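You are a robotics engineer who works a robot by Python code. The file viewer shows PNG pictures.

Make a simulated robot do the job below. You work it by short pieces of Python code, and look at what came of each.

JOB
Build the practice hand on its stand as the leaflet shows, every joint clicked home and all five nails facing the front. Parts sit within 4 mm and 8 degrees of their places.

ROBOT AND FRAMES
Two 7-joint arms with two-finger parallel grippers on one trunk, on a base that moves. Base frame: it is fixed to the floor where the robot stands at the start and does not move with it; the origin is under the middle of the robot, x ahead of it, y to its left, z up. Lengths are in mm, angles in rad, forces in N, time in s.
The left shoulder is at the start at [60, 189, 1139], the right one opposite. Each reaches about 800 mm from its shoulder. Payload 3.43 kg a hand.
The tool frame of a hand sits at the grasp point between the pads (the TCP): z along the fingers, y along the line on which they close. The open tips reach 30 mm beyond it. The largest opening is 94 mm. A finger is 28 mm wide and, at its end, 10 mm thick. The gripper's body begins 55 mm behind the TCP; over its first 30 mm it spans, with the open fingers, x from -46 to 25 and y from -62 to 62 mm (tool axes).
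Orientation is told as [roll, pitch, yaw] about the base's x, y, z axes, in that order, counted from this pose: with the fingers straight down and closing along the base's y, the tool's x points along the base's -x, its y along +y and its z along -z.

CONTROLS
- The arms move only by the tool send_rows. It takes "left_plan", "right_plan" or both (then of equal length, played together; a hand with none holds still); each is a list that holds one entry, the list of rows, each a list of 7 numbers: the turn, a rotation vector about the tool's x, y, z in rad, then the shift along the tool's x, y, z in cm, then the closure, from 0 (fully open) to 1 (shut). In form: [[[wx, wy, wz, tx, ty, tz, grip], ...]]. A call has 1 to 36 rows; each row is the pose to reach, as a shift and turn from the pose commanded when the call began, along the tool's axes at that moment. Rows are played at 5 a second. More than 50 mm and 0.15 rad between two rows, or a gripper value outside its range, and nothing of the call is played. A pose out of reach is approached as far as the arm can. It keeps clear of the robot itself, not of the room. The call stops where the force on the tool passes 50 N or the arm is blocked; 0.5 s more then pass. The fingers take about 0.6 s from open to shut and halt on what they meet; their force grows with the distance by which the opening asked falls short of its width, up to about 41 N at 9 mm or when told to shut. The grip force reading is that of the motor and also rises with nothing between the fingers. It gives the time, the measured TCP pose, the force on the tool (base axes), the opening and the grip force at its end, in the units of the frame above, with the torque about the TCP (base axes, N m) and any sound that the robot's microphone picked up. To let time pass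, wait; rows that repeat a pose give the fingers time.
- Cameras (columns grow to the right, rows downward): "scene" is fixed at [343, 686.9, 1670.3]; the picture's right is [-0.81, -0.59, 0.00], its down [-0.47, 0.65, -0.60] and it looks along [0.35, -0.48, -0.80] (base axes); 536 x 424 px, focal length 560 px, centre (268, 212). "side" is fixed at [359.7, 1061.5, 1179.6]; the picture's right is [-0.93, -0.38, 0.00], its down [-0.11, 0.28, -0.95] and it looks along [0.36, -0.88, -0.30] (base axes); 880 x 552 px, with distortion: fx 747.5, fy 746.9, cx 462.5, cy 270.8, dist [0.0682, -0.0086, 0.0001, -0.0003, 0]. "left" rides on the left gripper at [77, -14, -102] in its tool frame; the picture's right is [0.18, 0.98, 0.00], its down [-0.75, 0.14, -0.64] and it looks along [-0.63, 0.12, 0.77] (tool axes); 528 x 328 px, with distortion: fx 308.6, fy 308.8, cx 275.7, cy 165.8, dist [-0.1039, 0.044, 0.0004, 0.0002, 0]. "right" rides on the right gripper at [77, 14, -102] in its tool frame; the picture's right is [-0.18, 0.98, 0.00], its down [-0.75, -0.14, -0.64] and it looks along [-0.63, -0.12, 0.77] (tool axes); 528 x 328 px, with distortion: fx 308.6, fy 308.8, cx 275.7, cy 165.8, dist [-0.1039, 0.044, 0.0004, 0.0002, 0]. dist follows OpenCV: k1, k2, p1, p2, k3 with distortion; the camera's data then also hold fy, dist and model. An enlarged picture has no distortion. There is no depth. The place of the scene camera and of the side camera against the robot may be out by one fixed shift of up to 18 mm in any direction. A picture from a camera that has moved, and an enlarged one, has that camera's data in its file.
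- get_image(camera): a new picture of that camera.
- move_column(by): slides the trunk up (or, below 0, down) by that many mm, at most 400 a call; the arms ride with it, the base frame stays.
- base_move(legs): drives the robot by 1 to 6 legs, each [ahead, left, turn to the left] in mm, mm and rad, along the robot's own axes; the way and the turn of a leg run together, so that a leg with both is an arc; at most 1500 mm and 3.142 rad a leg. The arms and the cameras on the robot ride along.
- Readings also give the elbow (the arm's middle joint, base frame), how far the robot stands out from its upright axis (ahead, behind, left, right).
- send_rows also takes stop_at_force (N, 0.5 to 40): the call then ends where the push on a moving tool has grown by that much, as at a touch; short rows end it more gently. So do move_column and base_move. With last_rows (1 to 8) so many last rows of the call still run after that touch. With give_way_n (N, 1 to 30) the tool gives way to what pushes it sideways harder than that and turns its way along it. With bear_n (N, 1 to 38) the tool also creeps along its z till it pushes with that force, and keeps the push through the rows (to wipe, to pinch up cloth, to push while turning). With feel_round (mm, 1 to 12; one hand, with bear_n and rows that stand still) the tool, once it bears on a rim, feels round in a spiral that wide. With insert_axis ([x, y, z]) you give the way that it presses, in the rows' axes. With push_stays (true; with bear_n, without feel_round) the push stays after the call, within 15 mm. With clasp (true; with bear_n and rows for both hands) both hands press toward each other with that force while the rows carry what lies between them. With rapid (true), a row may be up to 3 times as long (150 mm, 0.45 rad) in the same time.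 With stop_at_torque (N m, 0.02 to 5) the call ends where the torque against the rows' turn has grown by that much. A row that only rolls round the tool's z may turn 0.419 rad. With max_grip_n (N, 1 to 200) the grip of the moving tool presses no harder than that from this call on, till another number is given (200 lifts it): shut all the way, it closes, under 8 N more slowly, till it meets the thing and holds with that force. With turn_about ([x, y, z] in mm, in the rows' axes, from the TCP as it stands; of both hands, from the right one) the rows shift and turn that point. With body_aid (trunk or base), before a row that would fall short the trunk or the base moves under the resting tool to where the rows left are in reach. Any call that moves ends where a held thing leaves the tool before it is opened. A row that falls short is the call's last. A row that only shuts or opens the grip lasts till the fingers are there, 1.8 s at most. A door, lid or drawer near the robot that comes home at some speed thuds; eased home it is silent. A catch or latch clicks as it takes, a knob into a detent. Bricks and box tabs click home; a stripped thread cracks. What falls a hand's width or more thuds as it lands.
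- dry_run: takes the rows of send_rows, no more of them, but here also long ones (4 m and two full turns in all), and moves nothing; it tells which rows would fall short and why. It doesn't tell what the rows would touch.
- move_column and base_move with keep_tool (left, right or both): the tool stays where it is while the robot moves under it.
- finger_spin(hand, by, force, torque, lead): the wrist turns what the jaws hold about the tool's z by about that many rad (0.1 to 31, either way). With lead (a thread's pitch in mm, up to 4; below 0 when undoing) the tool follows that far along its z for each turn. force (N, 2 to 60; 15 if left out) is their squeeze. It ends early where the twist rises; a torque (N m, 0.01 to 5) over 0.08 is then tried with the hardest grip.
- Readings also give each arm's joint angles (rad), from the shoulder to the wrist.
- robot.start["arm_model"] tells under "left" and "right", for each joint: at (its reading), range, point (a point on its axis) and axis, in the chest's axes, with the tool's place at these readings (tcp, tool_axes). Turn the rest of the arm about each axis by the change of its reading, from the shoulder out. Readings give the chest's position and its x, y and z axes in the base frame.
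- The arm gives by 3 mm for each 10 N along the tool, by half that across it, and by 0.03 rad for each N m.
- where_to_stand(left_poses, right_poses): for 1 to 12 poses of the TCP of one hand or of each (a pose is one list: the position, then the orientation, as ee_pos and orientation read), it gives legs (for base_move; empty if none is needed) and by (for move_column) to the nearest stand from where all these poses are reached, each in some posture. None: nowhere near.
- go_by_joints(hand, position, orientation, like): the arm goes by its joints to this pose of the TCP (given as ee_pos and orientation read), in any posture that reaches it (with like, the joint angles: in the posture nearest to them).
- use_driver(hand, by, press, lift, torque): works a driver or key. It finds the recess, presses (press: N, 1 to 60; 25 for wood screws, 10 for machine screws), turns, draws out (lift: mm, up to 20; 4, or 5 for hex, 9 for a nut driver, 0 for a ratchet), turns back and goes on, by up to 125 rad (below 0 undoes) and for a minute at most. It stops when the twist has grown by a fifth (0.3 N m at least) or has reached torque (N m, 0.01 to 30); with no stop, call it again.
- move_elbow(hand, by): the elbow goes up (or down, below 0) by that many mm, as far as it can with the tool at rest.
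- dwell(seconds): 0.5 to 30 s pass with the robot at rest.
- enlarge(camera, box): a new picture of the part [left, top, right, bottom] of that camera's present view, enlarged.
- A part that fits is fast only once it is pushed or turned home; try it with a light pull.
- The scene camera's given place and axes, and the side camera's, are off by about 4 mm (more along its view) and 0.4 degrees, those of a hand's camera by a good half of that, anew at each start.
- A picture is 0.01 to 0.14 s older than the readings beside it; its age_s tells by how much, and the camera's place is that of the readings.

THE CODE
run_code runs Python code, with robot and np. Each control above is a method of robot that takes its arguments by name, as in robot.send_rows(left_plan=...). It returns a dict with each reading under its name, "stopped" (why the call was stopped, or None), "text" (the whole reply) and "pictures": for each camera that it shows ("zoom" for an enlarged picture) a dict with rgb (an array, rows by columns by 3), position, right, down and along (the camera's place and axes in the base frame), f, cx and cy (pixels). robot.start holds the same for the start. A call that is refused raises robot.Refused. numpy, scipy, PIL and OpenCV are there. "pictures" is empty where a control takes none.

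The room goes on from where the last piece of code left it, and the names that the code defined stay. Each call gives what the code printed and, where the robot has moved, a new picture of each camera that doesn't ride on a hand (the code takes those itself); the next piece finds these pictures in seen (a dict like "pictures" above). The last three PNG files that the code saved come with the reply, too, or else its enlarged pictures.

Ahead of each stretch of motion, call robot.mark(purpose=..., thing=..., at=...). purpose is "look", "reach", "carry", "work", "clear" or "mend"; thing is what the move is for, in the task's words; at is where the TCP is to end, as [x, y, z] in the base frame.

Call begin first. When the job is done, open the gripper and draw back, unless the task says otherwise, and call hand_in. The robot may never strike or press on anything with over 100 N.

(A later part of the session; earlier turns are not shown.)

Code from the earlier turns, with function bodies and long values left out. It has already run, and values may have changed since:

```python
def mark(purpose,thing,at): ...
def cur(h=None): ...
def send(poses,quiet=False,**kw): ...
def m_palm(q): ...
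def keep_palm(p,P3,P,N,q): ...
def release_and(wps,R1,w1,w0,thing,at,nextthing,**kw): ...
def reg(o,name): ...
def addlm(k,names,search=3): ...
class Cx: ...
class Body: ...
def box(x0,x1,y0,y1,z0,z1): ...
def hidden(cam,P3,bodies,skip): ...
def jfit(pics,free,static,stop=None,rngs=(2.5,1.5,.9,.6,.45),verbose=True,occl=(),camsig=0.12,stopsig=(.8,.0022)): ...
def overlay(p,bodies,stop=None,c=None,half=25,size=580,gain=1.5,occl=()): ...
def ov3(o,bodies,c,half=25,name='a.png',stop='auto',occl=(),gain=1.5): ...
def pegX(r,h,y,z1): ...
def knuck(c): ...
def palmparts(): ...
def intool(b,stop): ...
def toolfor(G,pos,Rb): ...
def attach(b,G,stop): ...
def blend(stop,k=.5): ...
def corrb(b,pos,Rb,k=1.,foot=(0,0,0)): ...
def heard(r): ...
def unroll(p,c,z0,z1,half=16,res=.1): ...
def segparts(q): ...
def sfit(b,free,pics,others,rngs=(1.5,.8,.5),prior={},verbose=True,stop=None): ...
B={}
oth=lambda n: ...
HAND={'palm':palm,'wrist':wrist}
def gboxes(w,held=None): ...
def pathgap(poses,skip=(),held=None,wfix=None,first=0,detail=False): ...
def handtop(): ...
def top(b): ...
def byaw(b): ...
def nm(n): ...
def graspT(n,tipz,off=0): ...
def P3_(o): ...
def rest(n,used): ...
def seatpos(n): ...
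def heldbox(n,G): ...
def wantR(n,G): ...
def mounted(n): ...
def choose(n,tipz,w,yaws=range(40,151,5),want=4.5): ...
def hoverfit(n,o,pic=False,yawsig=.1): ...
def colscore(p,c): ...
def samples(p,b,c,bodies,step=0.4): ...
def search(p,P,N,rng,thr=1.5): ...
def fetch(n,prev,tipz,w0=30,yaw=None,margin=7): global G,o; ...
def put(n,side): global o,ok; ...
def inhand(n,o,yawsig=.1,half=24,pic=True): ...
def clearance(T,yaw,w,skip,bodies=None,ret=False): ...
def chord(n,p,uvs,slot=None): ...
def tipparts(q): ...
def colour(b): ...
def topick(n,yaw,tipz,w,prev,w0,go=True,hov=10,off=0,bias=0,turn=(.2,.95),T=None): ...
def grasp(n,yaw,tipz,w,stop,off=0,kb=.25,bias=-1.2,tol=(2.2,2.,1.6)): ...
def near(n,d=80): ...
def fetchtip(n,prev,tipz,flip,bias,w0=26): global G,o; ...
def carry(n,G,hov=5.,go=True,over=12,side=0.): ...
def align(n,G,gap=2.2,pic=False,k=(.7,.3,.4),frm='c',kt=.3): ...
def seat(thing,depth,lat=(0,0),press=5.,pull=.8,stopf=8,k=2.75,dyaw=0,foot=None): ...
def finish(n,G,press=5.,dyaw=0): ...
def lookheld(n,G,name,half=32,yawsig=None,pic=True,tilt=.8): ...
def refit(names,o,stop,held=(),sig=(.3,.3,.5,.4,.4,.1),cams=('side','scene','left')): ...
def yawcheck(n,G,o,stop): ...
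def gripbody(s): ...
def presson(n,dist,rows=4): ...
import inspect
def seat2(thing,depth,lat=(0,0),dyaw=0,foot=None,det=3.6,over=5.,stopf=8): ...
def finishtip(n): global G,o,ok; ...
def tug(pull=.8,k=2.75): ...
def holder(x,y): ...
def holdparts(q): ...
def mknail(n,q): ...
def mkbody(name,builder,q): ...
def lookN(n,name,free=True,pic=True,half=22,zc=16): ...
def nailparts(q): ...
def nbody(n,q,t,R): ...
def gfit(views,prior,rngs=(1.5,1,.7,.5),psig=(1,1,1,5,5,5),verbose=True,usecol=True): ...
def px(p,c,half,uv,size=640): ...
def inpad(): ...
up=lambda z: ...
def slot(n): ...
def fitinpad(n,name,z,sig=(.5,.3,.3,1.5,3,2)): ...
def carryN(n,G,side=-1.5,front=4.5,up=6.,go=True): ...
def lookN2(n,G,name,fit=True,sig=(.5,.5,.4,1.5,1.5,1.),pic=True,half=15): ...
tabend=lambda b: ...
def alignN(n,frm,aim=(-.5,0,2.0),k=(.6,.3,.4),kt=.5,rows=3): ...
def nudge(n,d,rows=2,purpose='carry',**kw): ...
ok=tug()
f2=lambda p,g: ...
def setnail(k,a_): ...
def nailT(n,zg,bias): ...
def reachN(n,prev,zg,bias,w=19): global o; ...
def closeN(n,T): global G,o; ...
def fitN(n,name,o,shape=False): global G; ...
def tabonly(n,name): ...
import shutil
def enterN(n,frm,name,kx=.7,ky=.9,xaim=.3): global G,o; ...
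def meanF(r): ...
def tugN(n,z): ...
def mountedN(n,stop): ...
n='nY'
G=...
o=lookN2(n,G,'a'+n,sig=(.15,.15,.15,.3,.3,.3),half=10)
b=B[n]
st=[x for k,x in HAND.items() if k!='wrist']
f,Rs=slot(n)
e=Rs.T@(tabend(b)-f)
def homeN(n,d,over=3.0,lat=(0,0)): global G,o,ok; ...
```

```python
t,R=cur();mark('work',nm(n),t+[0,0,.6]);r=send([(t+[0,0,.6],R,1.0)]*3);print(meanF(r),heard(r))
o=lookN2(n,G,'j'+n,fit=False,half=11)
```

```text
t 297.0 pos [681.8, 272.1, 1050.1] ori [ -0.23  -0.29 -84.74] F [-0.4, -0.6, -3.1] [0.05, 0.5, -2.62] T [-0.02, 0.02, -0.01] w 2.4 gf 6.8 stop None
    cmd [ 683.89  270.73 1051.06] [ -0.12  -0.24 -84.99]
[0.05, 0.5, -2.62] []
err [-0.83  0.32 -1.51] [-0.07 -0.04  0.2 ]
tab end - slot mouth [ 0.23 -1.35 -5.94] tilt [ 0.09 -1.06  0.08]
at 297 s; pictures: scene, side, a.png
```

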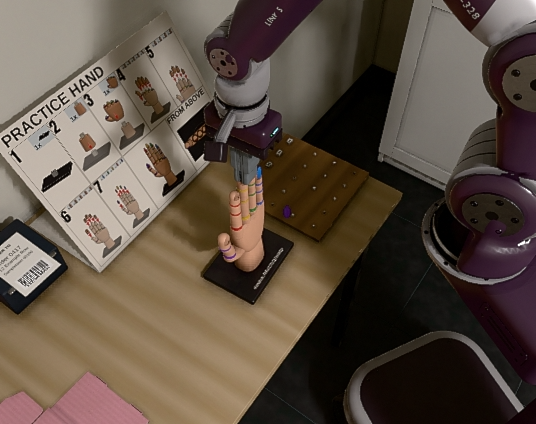

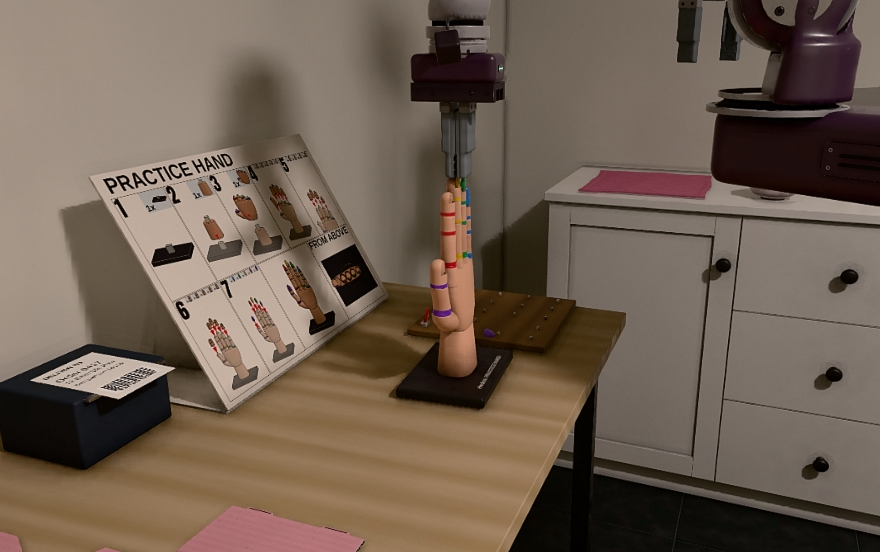

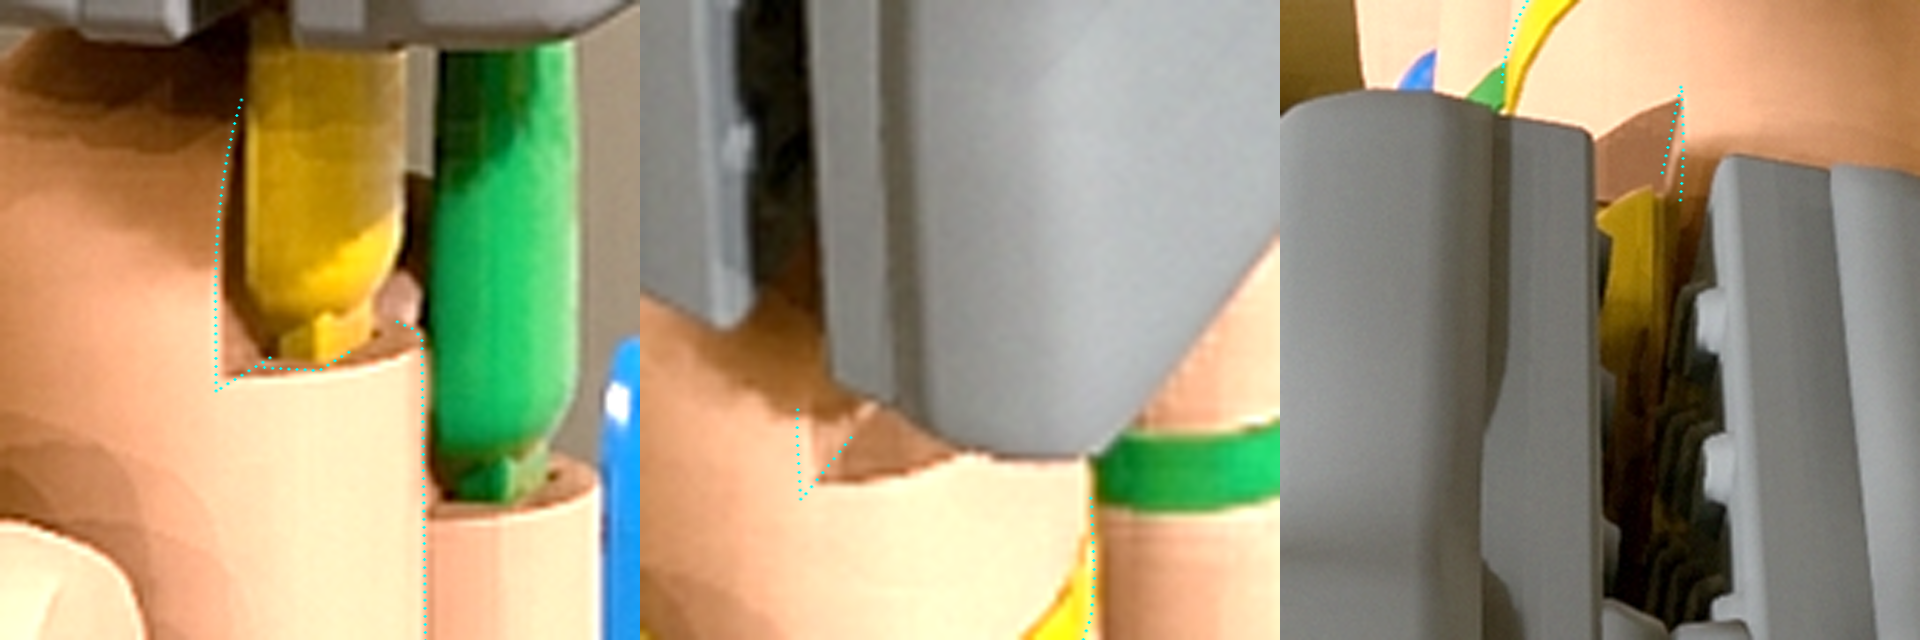

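```python
mountedN('nY','jnY');n='nR';T=reachN(n,'nY',819.5,-3.6,w=19)
```

```text
gaps 2.5tY 4.1nY 15.1nY 27.6nY 42.5nG 54.7nB 55.9tB 48.5tY 41.1tG 41.2tG 46.7tB 27.1nR 14.4nR 9.7nR
14 rows, gap 2.5
t 297.6 pos [682.5, 270.7, 1051.3] ori [ -0.23  -0.29 -84.74] F [0.1, 0.2, 0.1] [0.01, -0.17, -1.49] T [-0.01, -0.01, -0.01] w 10.6 gf 0.0 stop None
    cmd [ 683.55  270.86 1050.46] [ -0.12  -0.24 -84.99]
t 300.8 pos [792.7, 139.3, 836.3] ori [  0.     0.   -88.12] F [0.8, 0.3, -0.5]  T [0.02, 0.02, 0.01] w 19.5 gf 0.1 stop None
    cmd [791.78 139.26 836.78] [  0.    0.  -88.2]
nR at [791.07 135.24 778.53] tilt(rx,ry) [ 1.14 -6.59] yaw -10.54 sd [0.1  0.2  0.15] [1.59 0.45 0.92]
tool [793.58 138.26 836.5 ] [  0.07  -0.02 -88.21] d [-0.02  0.02  0.66] sd [0.16 0.16 0.26]
  left:hnB(61,0.07) left:hnG(25,0.21) left:hnR(187,0.09) left:nR(161,0.16) left:pegs(110,0.13) scene:hnG(92,0.45) scene:hnP(55,0.51) scene:pegs(87,0.33) camoff [ 0.02  0.05 -0.03 -0.05 -0.23  0.02]
nail across the pads -5.999682878597135 -0.7899145979777016
err [ 1.79 -1.   -0.28] [-0.02 -0.08 -0.01]
t 302.2 pos [791.7, 140.8, 821.7] ori [  0.06   0.   -88.12] F [-0.3, 0.4, 0.1]  T [0.04, -0.02, 0.01] w 19.5 gf 0.1 stop None
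    cmd [791.78 139.26 819.5 ] [  0.    0.  -88.2]
tool [792.81 139.44 821.23] [  0.17   0.02 -88.18] d [ 0.63 -0.72 -0.61] sd [0.14 0.15 0.23]
  left:hnB(70,0.06) left:hnG(14,0.08) left:hnR(183,0.10) left:pegs(108,0.13) scene:hnG(38,0.48) scene:hnP(45,0.51) scene:pegs(87,0.37) camoff [ 0.02  0.07 -0.04 -0.07 -0.12 -0.02]
wanted [791.78 139.26 819.5 ] off by [1.03 0.18 1.73]
at 302 s; pictures: scene, side, a.png
```

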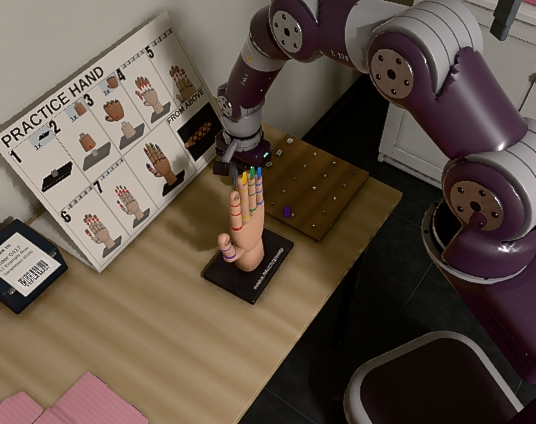

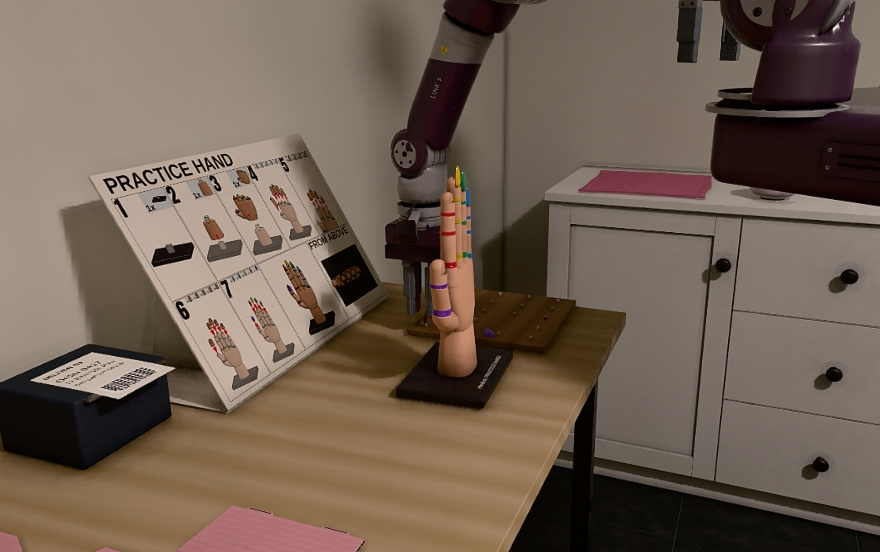

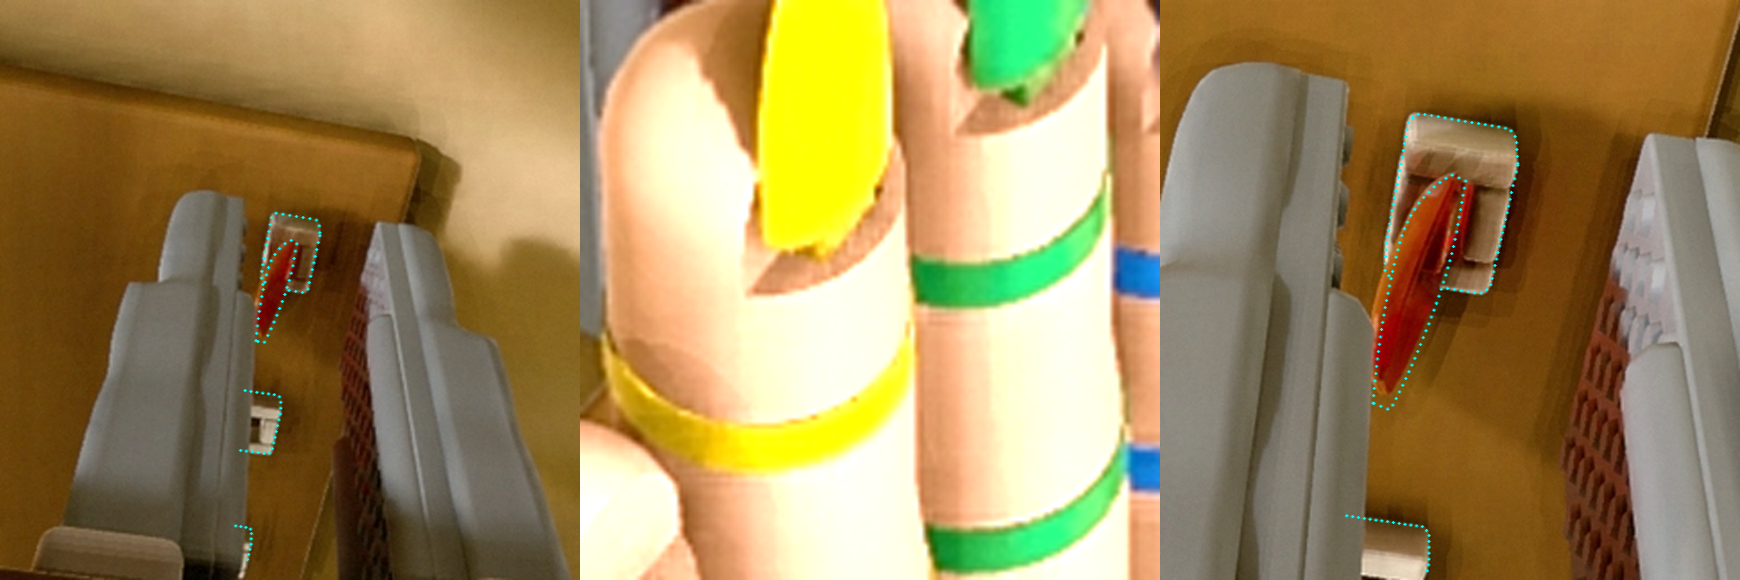

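```python
closeN(n,T+[0,0,-.2])
```

```text
t 304.3 pos [791.8, 140.3, 819.6] ori [ -0.06  -0.4  -88.01] F [0.4, -0.2, -0.3] [0.09, 0.02, 0.34] T [0.03, -0.03, 0.01] w 2.4 gf 8.6 stop None
    cmd [790.96 139.15 817.96] [  0.    0.  -88.2]
tool [791.44 139.22 819.05] [  0.06  -0.35 -88.13] d [-0.69  0.01 -0.3 ] sd [0.23 0.29 0.47]
  left:hnR(8,0.15) left:pegs(107,0.09) scene:hnG(20,0.47) scene:hnP(38,0.45) scene:pegs(87,0.32) camoff [ 0.01  0.04  0.01 -0.03 -0.15 -0.02]
in tool [-3.32  1.1  40.56]
err [0.48 0.06 1.09] [-0.35 -0.08  0.07]
at 304 s; pictures: scene, side, a.png
```

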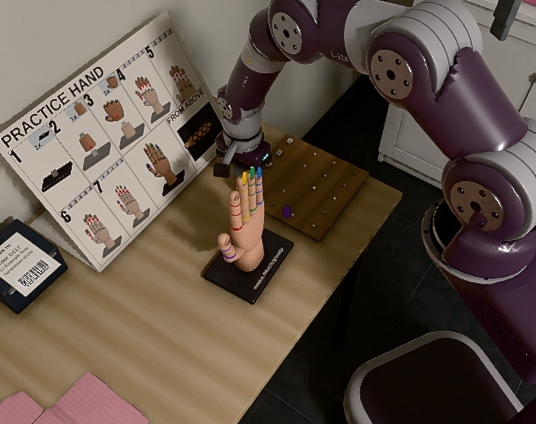

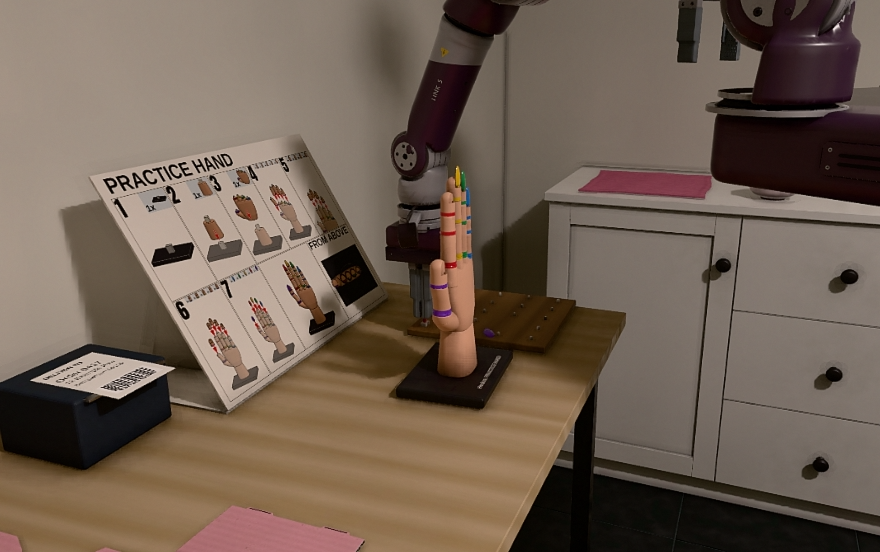

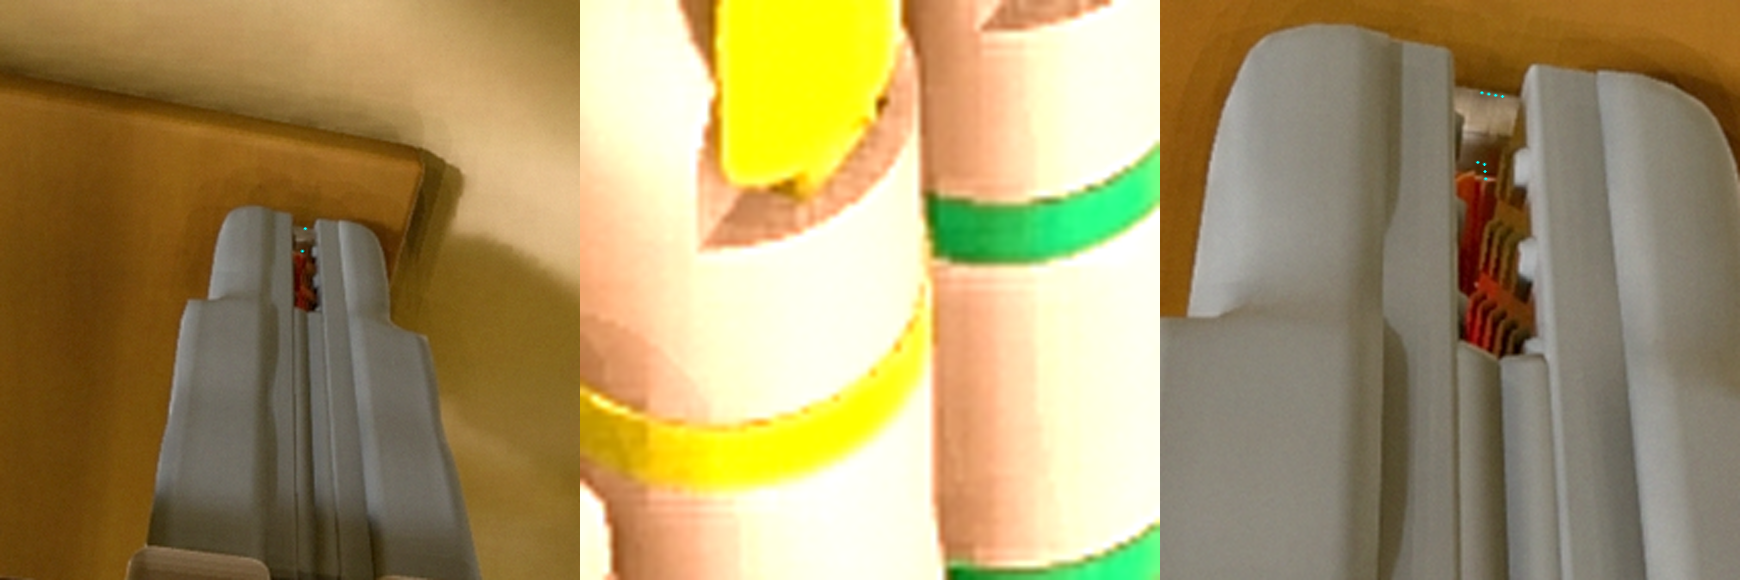

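```python
G=(np.array([-3.5,.6,G[0][2]]),G[1]);o=carryN(n,G,side=2.5)
if o: tabonly(n,'c'+n);G=intool(B[n],'c'+n);G=(G[0]+[0,0,.2],G[1]);fitN(n,'c'+n,o)
```

```text
gaps 46.3palm 46.4palm 48.6palm 46.1tB 36.5tG 27.6tG 28.8nG 34.6nY 41.0nB 40.7nB 45.3nB 27.5nG 14.8nY 12.8nY 13.1nY 11.6nY 4.7tR 4.6tR
18 4.6
t 308.4 pos [675.9, 301.2, 1049.8] ori [  0.17  -0.29 -84.86] F [-0.1, 0.4, -0.3]  T [-0.02, 0.02, 0.03] w 2.4 gf 9.2 stop None
    cmd [ 675.82  301.26 1048.56] [  0.06  -0.35 -84.72]
err [-0.24 -1.09  0.01] [-0.02 -0.18 -0.04]
tab end - slot mouth [-4.69  1.41  6.16] tilt [-0.03 -0.18 -0.04]
nR at [ 677.16  296.84 1008.38] tilt(rx,ry) [-0.01 -1.48] yaw 5.35 sd [0.13 0.21 0.16] [1.14 1.09 0.65]
  left:nR(6,0.18) side:nR(36,0.08) camoff [-0. -0.  0.  0.  0. -0.]
in tool [-3.33  1.09 40.57] tab end - slot mouth [-4.05  1.71  6.81] tilt [-0.14 -1.48  0.17]
at 308 s; pictures: scene, side, a.png
```

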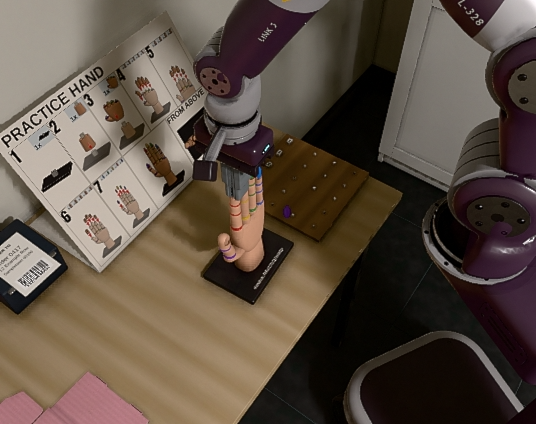

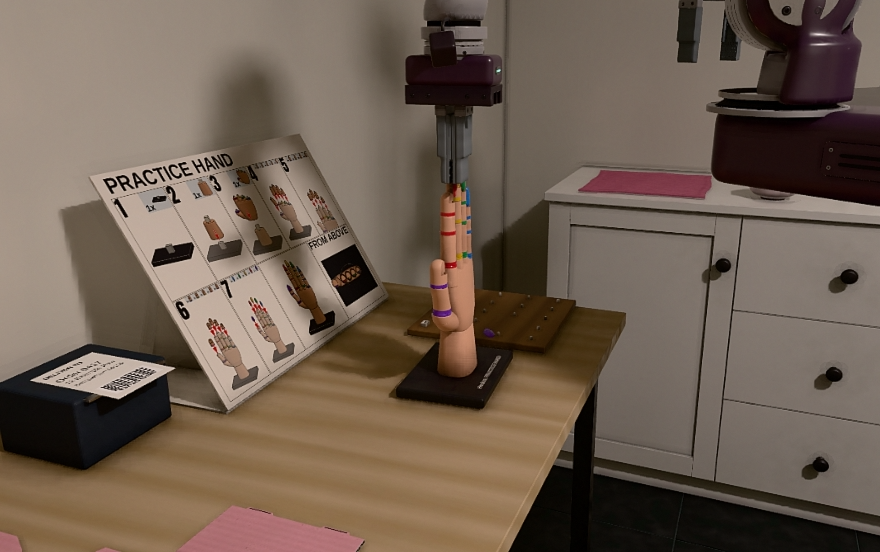

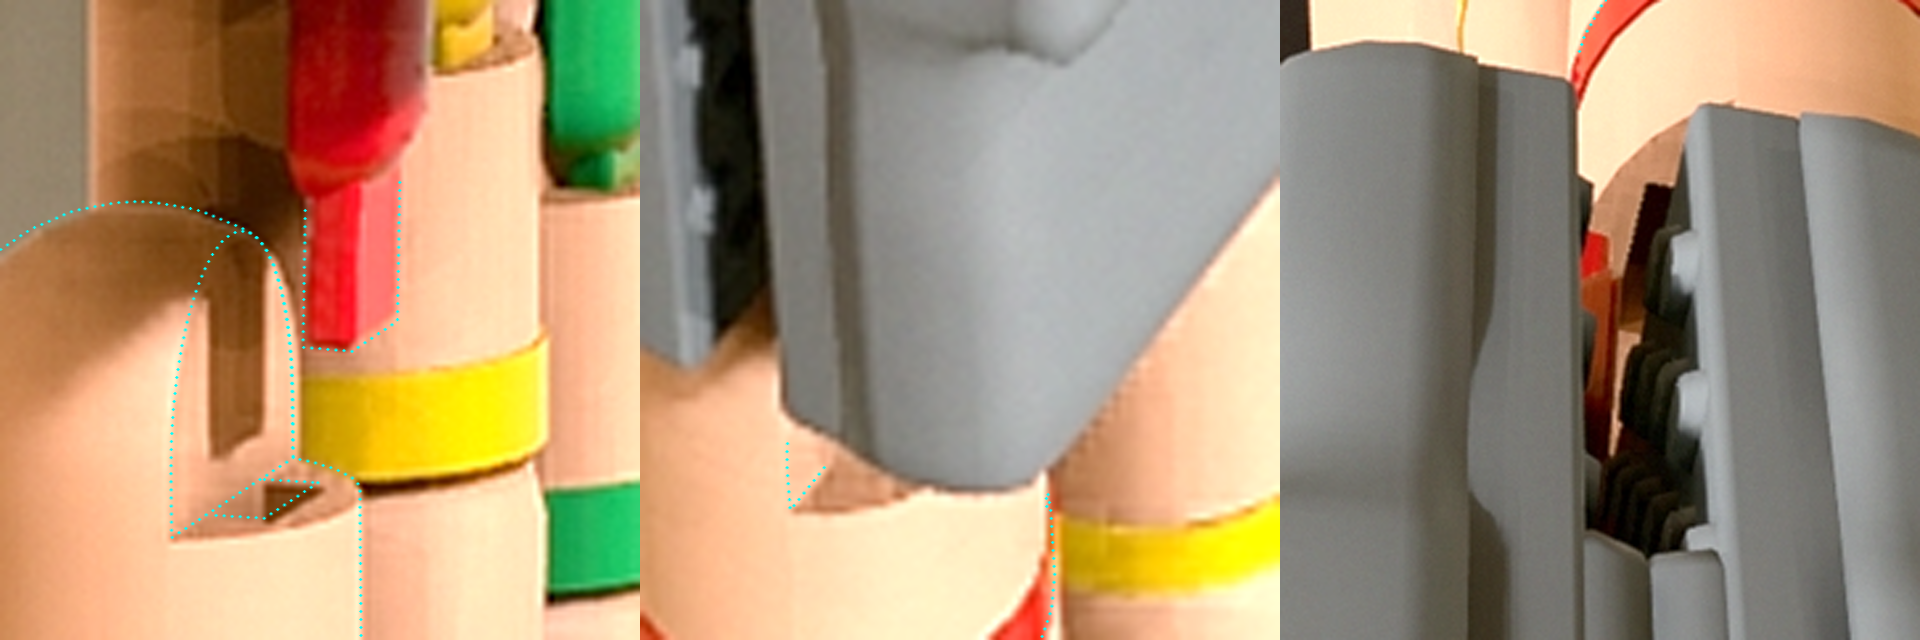

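```python
refit(['tR'],o,'cnR',held=[B[n]],sig=(.2,.2,.2,.2,.2,3),cams=('side','scene','left','zoom'))
fitN(n,'c'+n,o)
alignN(n,'c'+n,aim=(0.0,-.1,2.2),k=(.3,.3,.4),kt=0);o=lookN2(n,G,'a'+n,sig=(.15,.15,.15,.3,.3,.3),half=10)
```

```text
tR at [686.32 295.88 979.9 ] tilt(rx,ry) [ 0.05 -0.22] yaw 3.98 moved [-0.02 -0.07 -0.15]
nR at [ 677.17  296.88 1008.47] tilt(rx,ry) [ 0.11 -1.84] yaw 5.37 sd [0.13 0.21 0.15] [1.13 1.08 0.65]
  left:nR(6,0.11) side:nR(35,0.06) camoff [ 0. -0.  0.  0.  0. -0.]
in tool [-3.29  1.13 40.42] tab end - slot mouth [-3.92  1.65  7.08] tilt [-0.07 -1.62  1.39]
t 309.3 pos [679.3, 299.5, 1044.6] ori [  0.17  -0.29 -84.86] F [-0.5, 0.0, -0.4]  T [-0.01, -0.03, -0.01] w 2.4 gf 9.0 stop None
    cmd [ 679.79  299.51 1043.82] [  0.06  -0.35 -84.72]
nR at [ 681.57  295.38 1003.25] tilt(rx,ry) [ 0.11 -1.81] yaw 5.34 sd [0.09 0.14 0.13] [0.3 0.3 0.3]
tool [ 679.93  298.98 1044.  ] [  0.19  -0.4  -84.78] d [ 0.52  0.31 -0.78] sd [0.15 0.27 0.52]
  left:mR(96,0.06) left:pR(84,0.17) left:pY(27,0.39) left:palm(203,0.21) left:tP(56,0.07) left:tR(123,0.09) scene:mB(64,0.03) scene:mG(69,0.04) scene:mR(108,0.12) scene:mY(78,0.06) scene:pB(64,0.11) scene:pG(73,0.06) scene:pR(117,0.08) scene:pY(84,0.08) scene:palm(248,0.10) scene:tB(87,0.04) scene:tG(41,0.08) scene:tR(99,0.07) scene:tY(27,0.05) side:mB(58,0.04) side:mG(71,0.04) side:mR(146,0.05) side:mY(79,0.02) side:nR(30,0.09) side:pB(16,0.06) side:pG(44,0.03) side:pR(23,0.03) side:pY(48,0.07) side:tB(65,0.07) side:tG(61,0.09) side:tR(218,0.10) side:tY(64,0.04) camoff [-0.    0.01  0.07 -0.08  0.01  0.   -0.03  0.01]
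in tool [-3.44  1.17 40.78] was [-3.29  1.13 40.42]
err [ 0.14 -0.53  0.19] [-0.04 -0.13 -0.07]
tab end - slot mouth [ 0.33 -0.15  1.85] tilt [-0.07 -1.59  1.35]
at 309 s; pictures: scene, side, a.png
```

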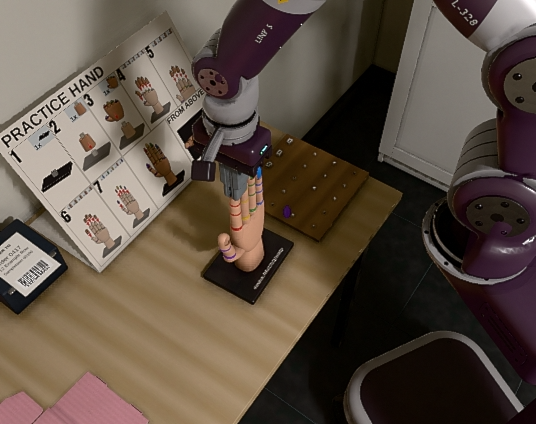

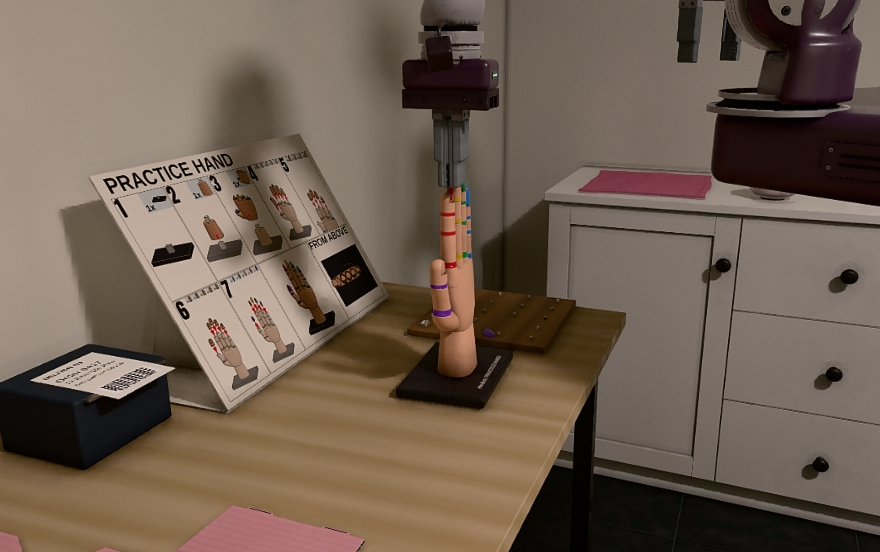

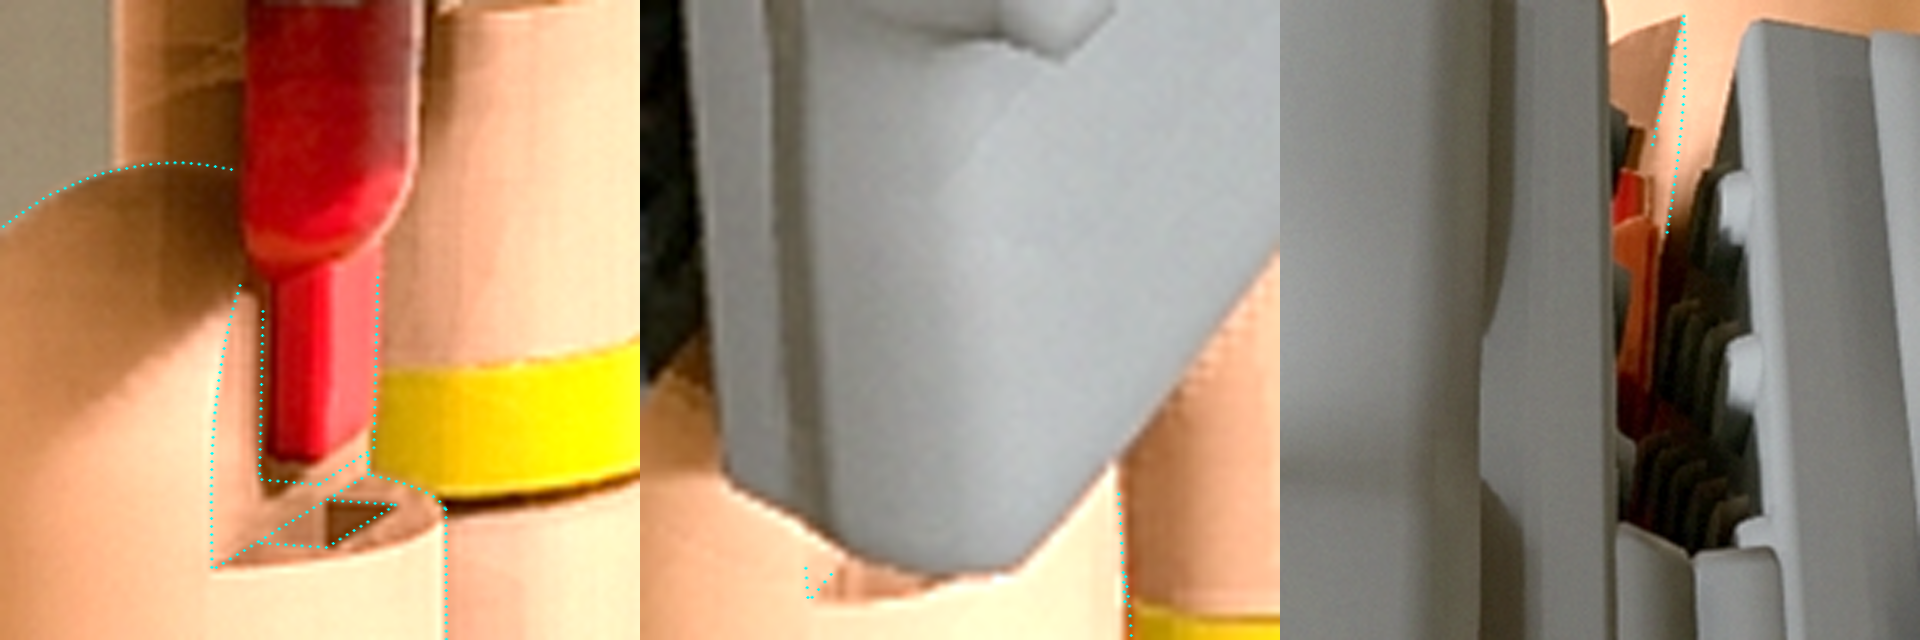

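```python
B[n].t=B[n].t+[0,.3,.7];r=enterN(n,'a'+n,'e'+n,ky=.8,xaim=.35)
```

```text
t 310.3 pos [679.8, 300.3, 1041.6] ori [  0.17  -0.29 -84.86] F [0.4, -0.7, 0.8]  T [-0.02, 0.01, -0.03] w 2.4 gf 9.2 stop None
    cmd [ 679.81  299.39 1039.97] [  0.06  -0.35 -84.72]
nR at [ 681.42  296.25 1000.67] tilt(rx,ry) [ 0.15 -1.84] yaw 5.30 sd [0.11 0.14 0.15] [0.3 0.3 0.3]
tool [ 679.76  299.72 1041.12] [  0.18  -0.39 -84.8 ] d [ 0.41 -0.09 -0.51] sd [0.16 0.28 0.53]
  left:mR(81,0.08) left:pP(1,0.14) left:pR(90,0.14) left:pY(15,0.40) left:palm(191,0.23) left:tP(44,0.07) left:tR(80,0.08) scene:mB(64,0.04) scene:mG(68,0.04) scene:mR(109,0.13) scene:mY(78,0.07) scene:pB(63,0.11) scene:pG(71,0.05) scene:pR(114,0.07) scene:pY(87,0.08) scene:palm(247,0.09) scene:tB(65,0.03) scene:tG(33,0.08) scene:tR(82,0.07) scene:tY(11,0.11) side:mB(58,0.04) side:mG(71,0.04) side:mR(146,0.05) side:mY(79,0.03) side:nR(22,0.15) side:pB(16,0.05) side:pG(44,0.02) side:pR(23,0.03) side:pY(48,0.06) side:tB(66,0.06) side:tG(61,0.10) side:tR(200,0.10) side:tY(47,0.04) camoff [-0.01  0.02  0.05 -0.05  0.01 -0.   -0.02  0.  ]
in tool [-3.33  1.21 40.48] was [-3.15  1.2  40.08]
err [-0.05  0.33  1.15] [-0.03 -0.12 -0.08]
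tab end - slot mouth [ 0.24  0.72 -0.73] tilt [-0.03 -1.62  1.32]
at 310 s; pictures: scene, side, a.png
```

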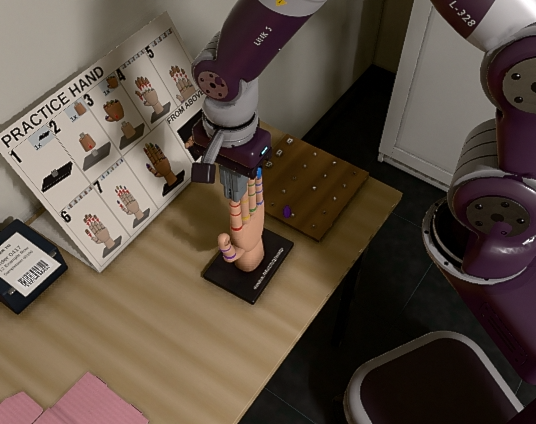

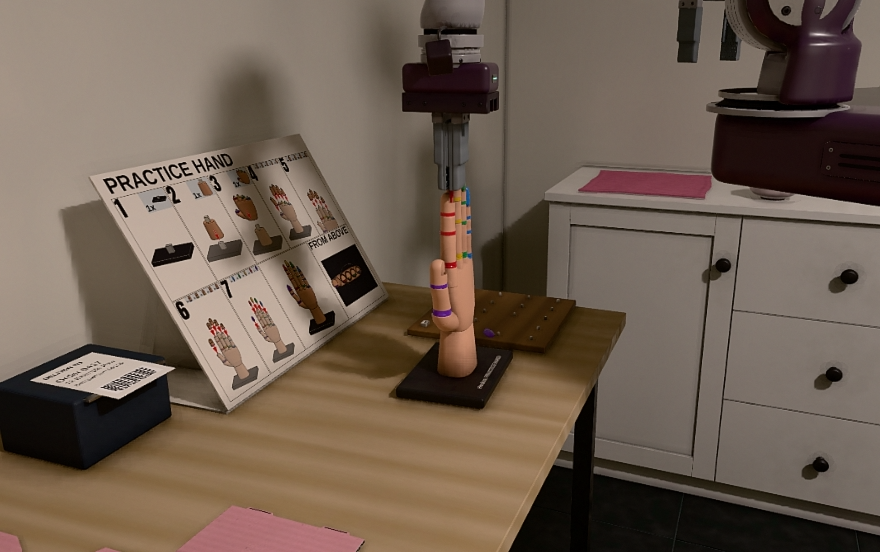

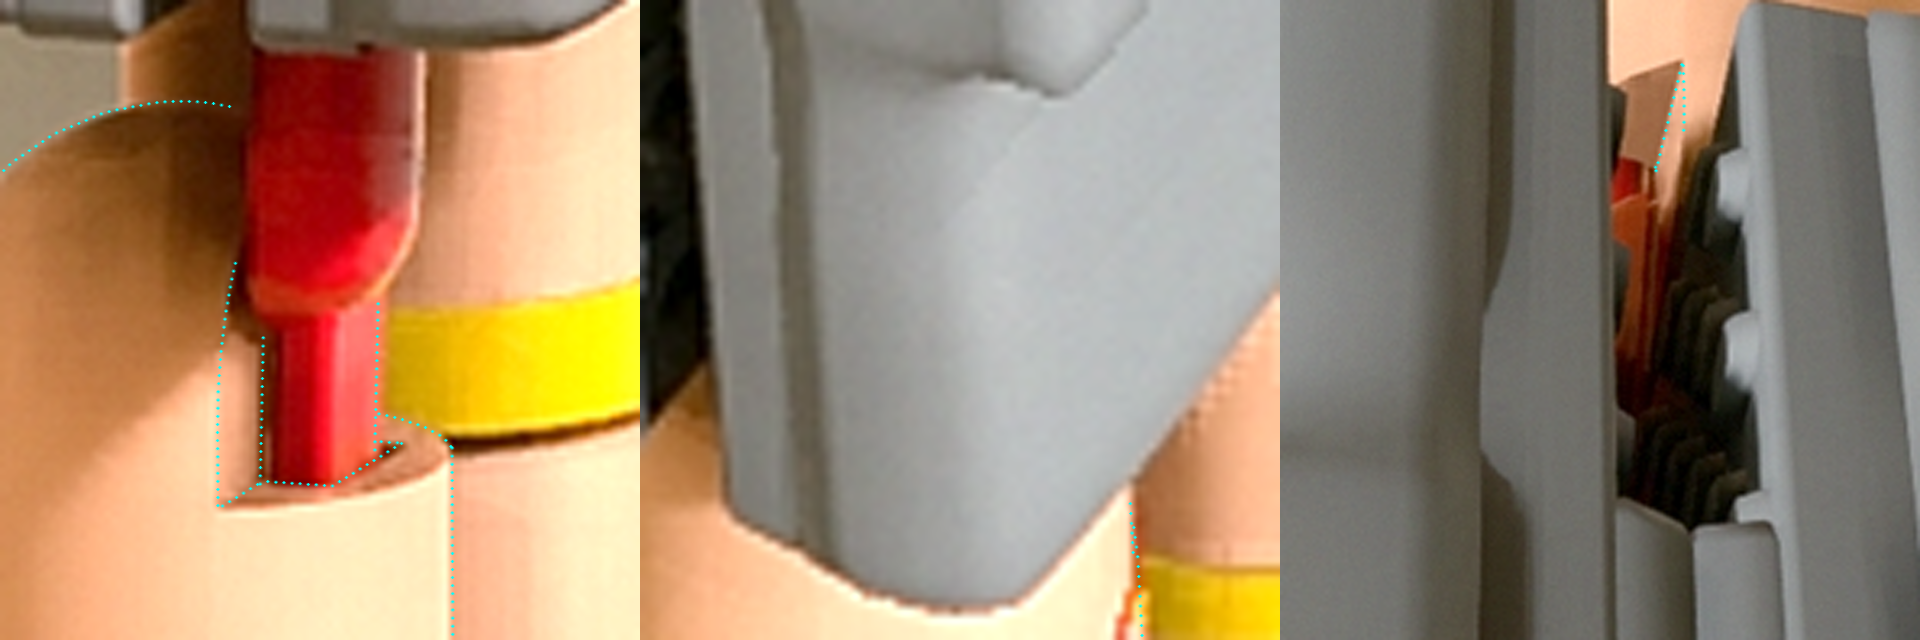

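```python
t,R=cur();mark('work',nm(n),t-[0,0,4]);r=send([(t+[0,-.3,-d],R,1.0) for d in(.7,1.6)],stop_at_force=3.5)
if r['stopped'] is None and r['left_wrist_force'][2]<2.5:
    src=inspect.getsource(homeN).replace('(F+1.3)/2.35','(F+1.3)/2.2');exec(src);homeN(n,2.8)
```

```text
t 311.0 pos [678.7, 300.9, 1040.1] ori [  0.17  -0.29 -84.86] F [0.2, -0.7, 0.3]  T [-0.04, -0.02, -0.03] w 2.4 gf 9.3 stop None
    cmd [ 679.81  299.09 1038.37] [  0.06  -0.35 -84.72]
t 312.4 pos [679.3, 299.3, 1037.4] ori [  0.34  -0.29 -84.74] F [-0.6, -0.5, 8.8]  T [0.0, 0.02, 0.0] w 2.4 gf 9.2 stop None
    ['heard: snap']
    cmd [ 679.81  299.09 1032.57] [  0.06  -0.35 -84.72]
t 313.5 pos [679.5, 299.3, 1037.6] ori [  0.11  -0.29 -84.91] F [-0.4, 0.0, 0.1] [-0.61, -0.22, 0.3] T [-0.01, 0.02, 0.02] w 2.4 gf 9.5 stop None
    cmd [ 679.81  299.09 1037.16] [  0.06  -0.35 -84.72]
pull [-0.61, -0.22, 0.3] False
err [ 0.11 -0.33 -0.63] [-0.03 -0.13 -0.06]
tab end - slot mouth [ 0.3  -0.07 -4.93] tilt [-0.06 -1.58  1.36]
at 314 s; pictures: scene, side, a.png
```

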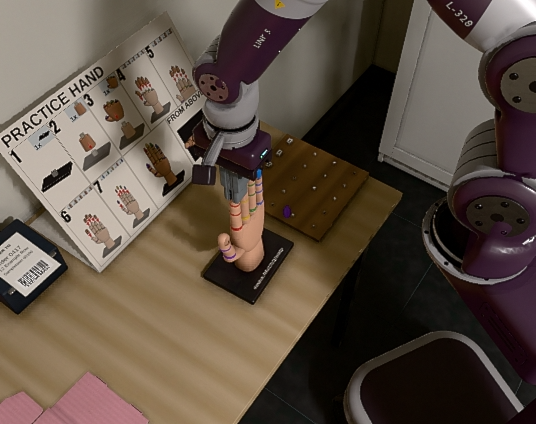

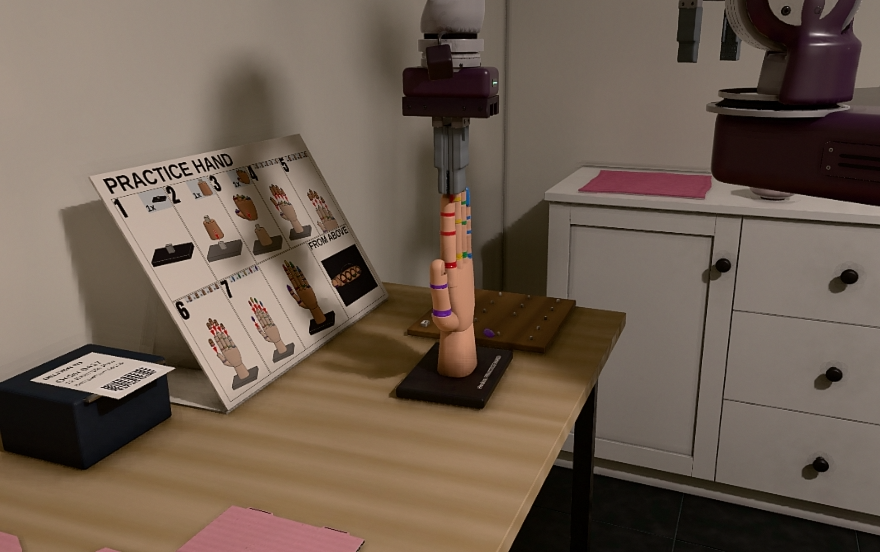

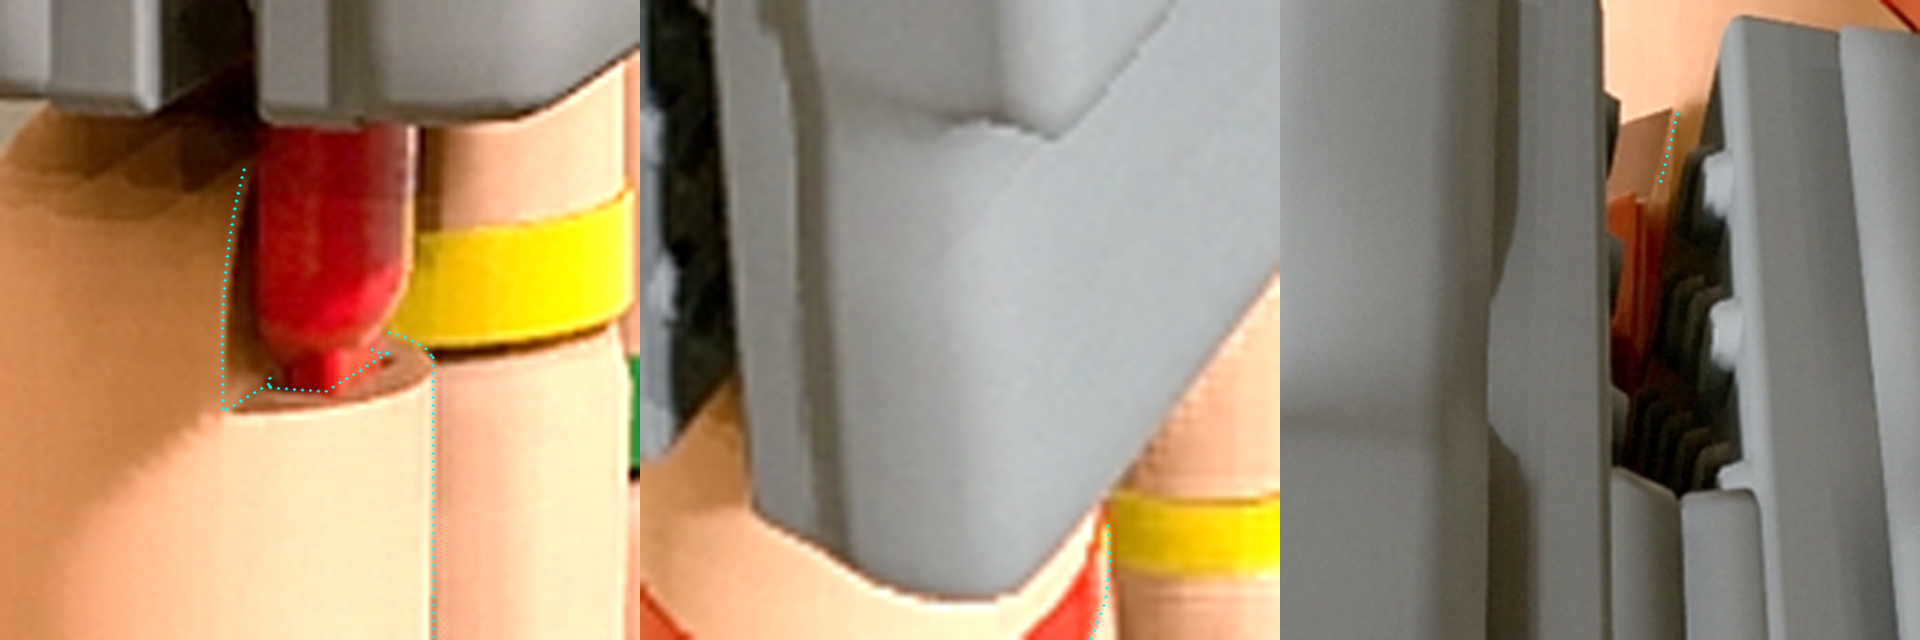

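```python
t,R=cur();mark('work',nm(n),t+[0,0,.5]);r=send([(t+[0,0,.5],R,1.0)]*3);print(meanF(r),heard(r))
o=lookN2(n,G,'j'+n,fit=False,half=11)
```

```text
t 314.5 pos [679.0, 299.4, 1038.9] ori [  0.11  -0.29 -84.91] F [-0.5, 0.0, 0.2] [0.56, -0.48, -0.4] T [0.0, -0.02, -0.01] w 2.4 gf 9.4 stop None
    ['heard: pop']
    cmd [ 679.81  299.09 1037.66] [  0.06  -0.35 -84.72]
[0.56, -0.48, -0.4] ['heard: pop']
err [-0.26 -0.39  0.03] [ 0.02 -0.12 -0.08]
tab end - slot mouth [-0.06 -0.05 -3.77] tilt [-0.01 -1.59  1.34]
at 315 s; pictures: scene, side, a.png
```

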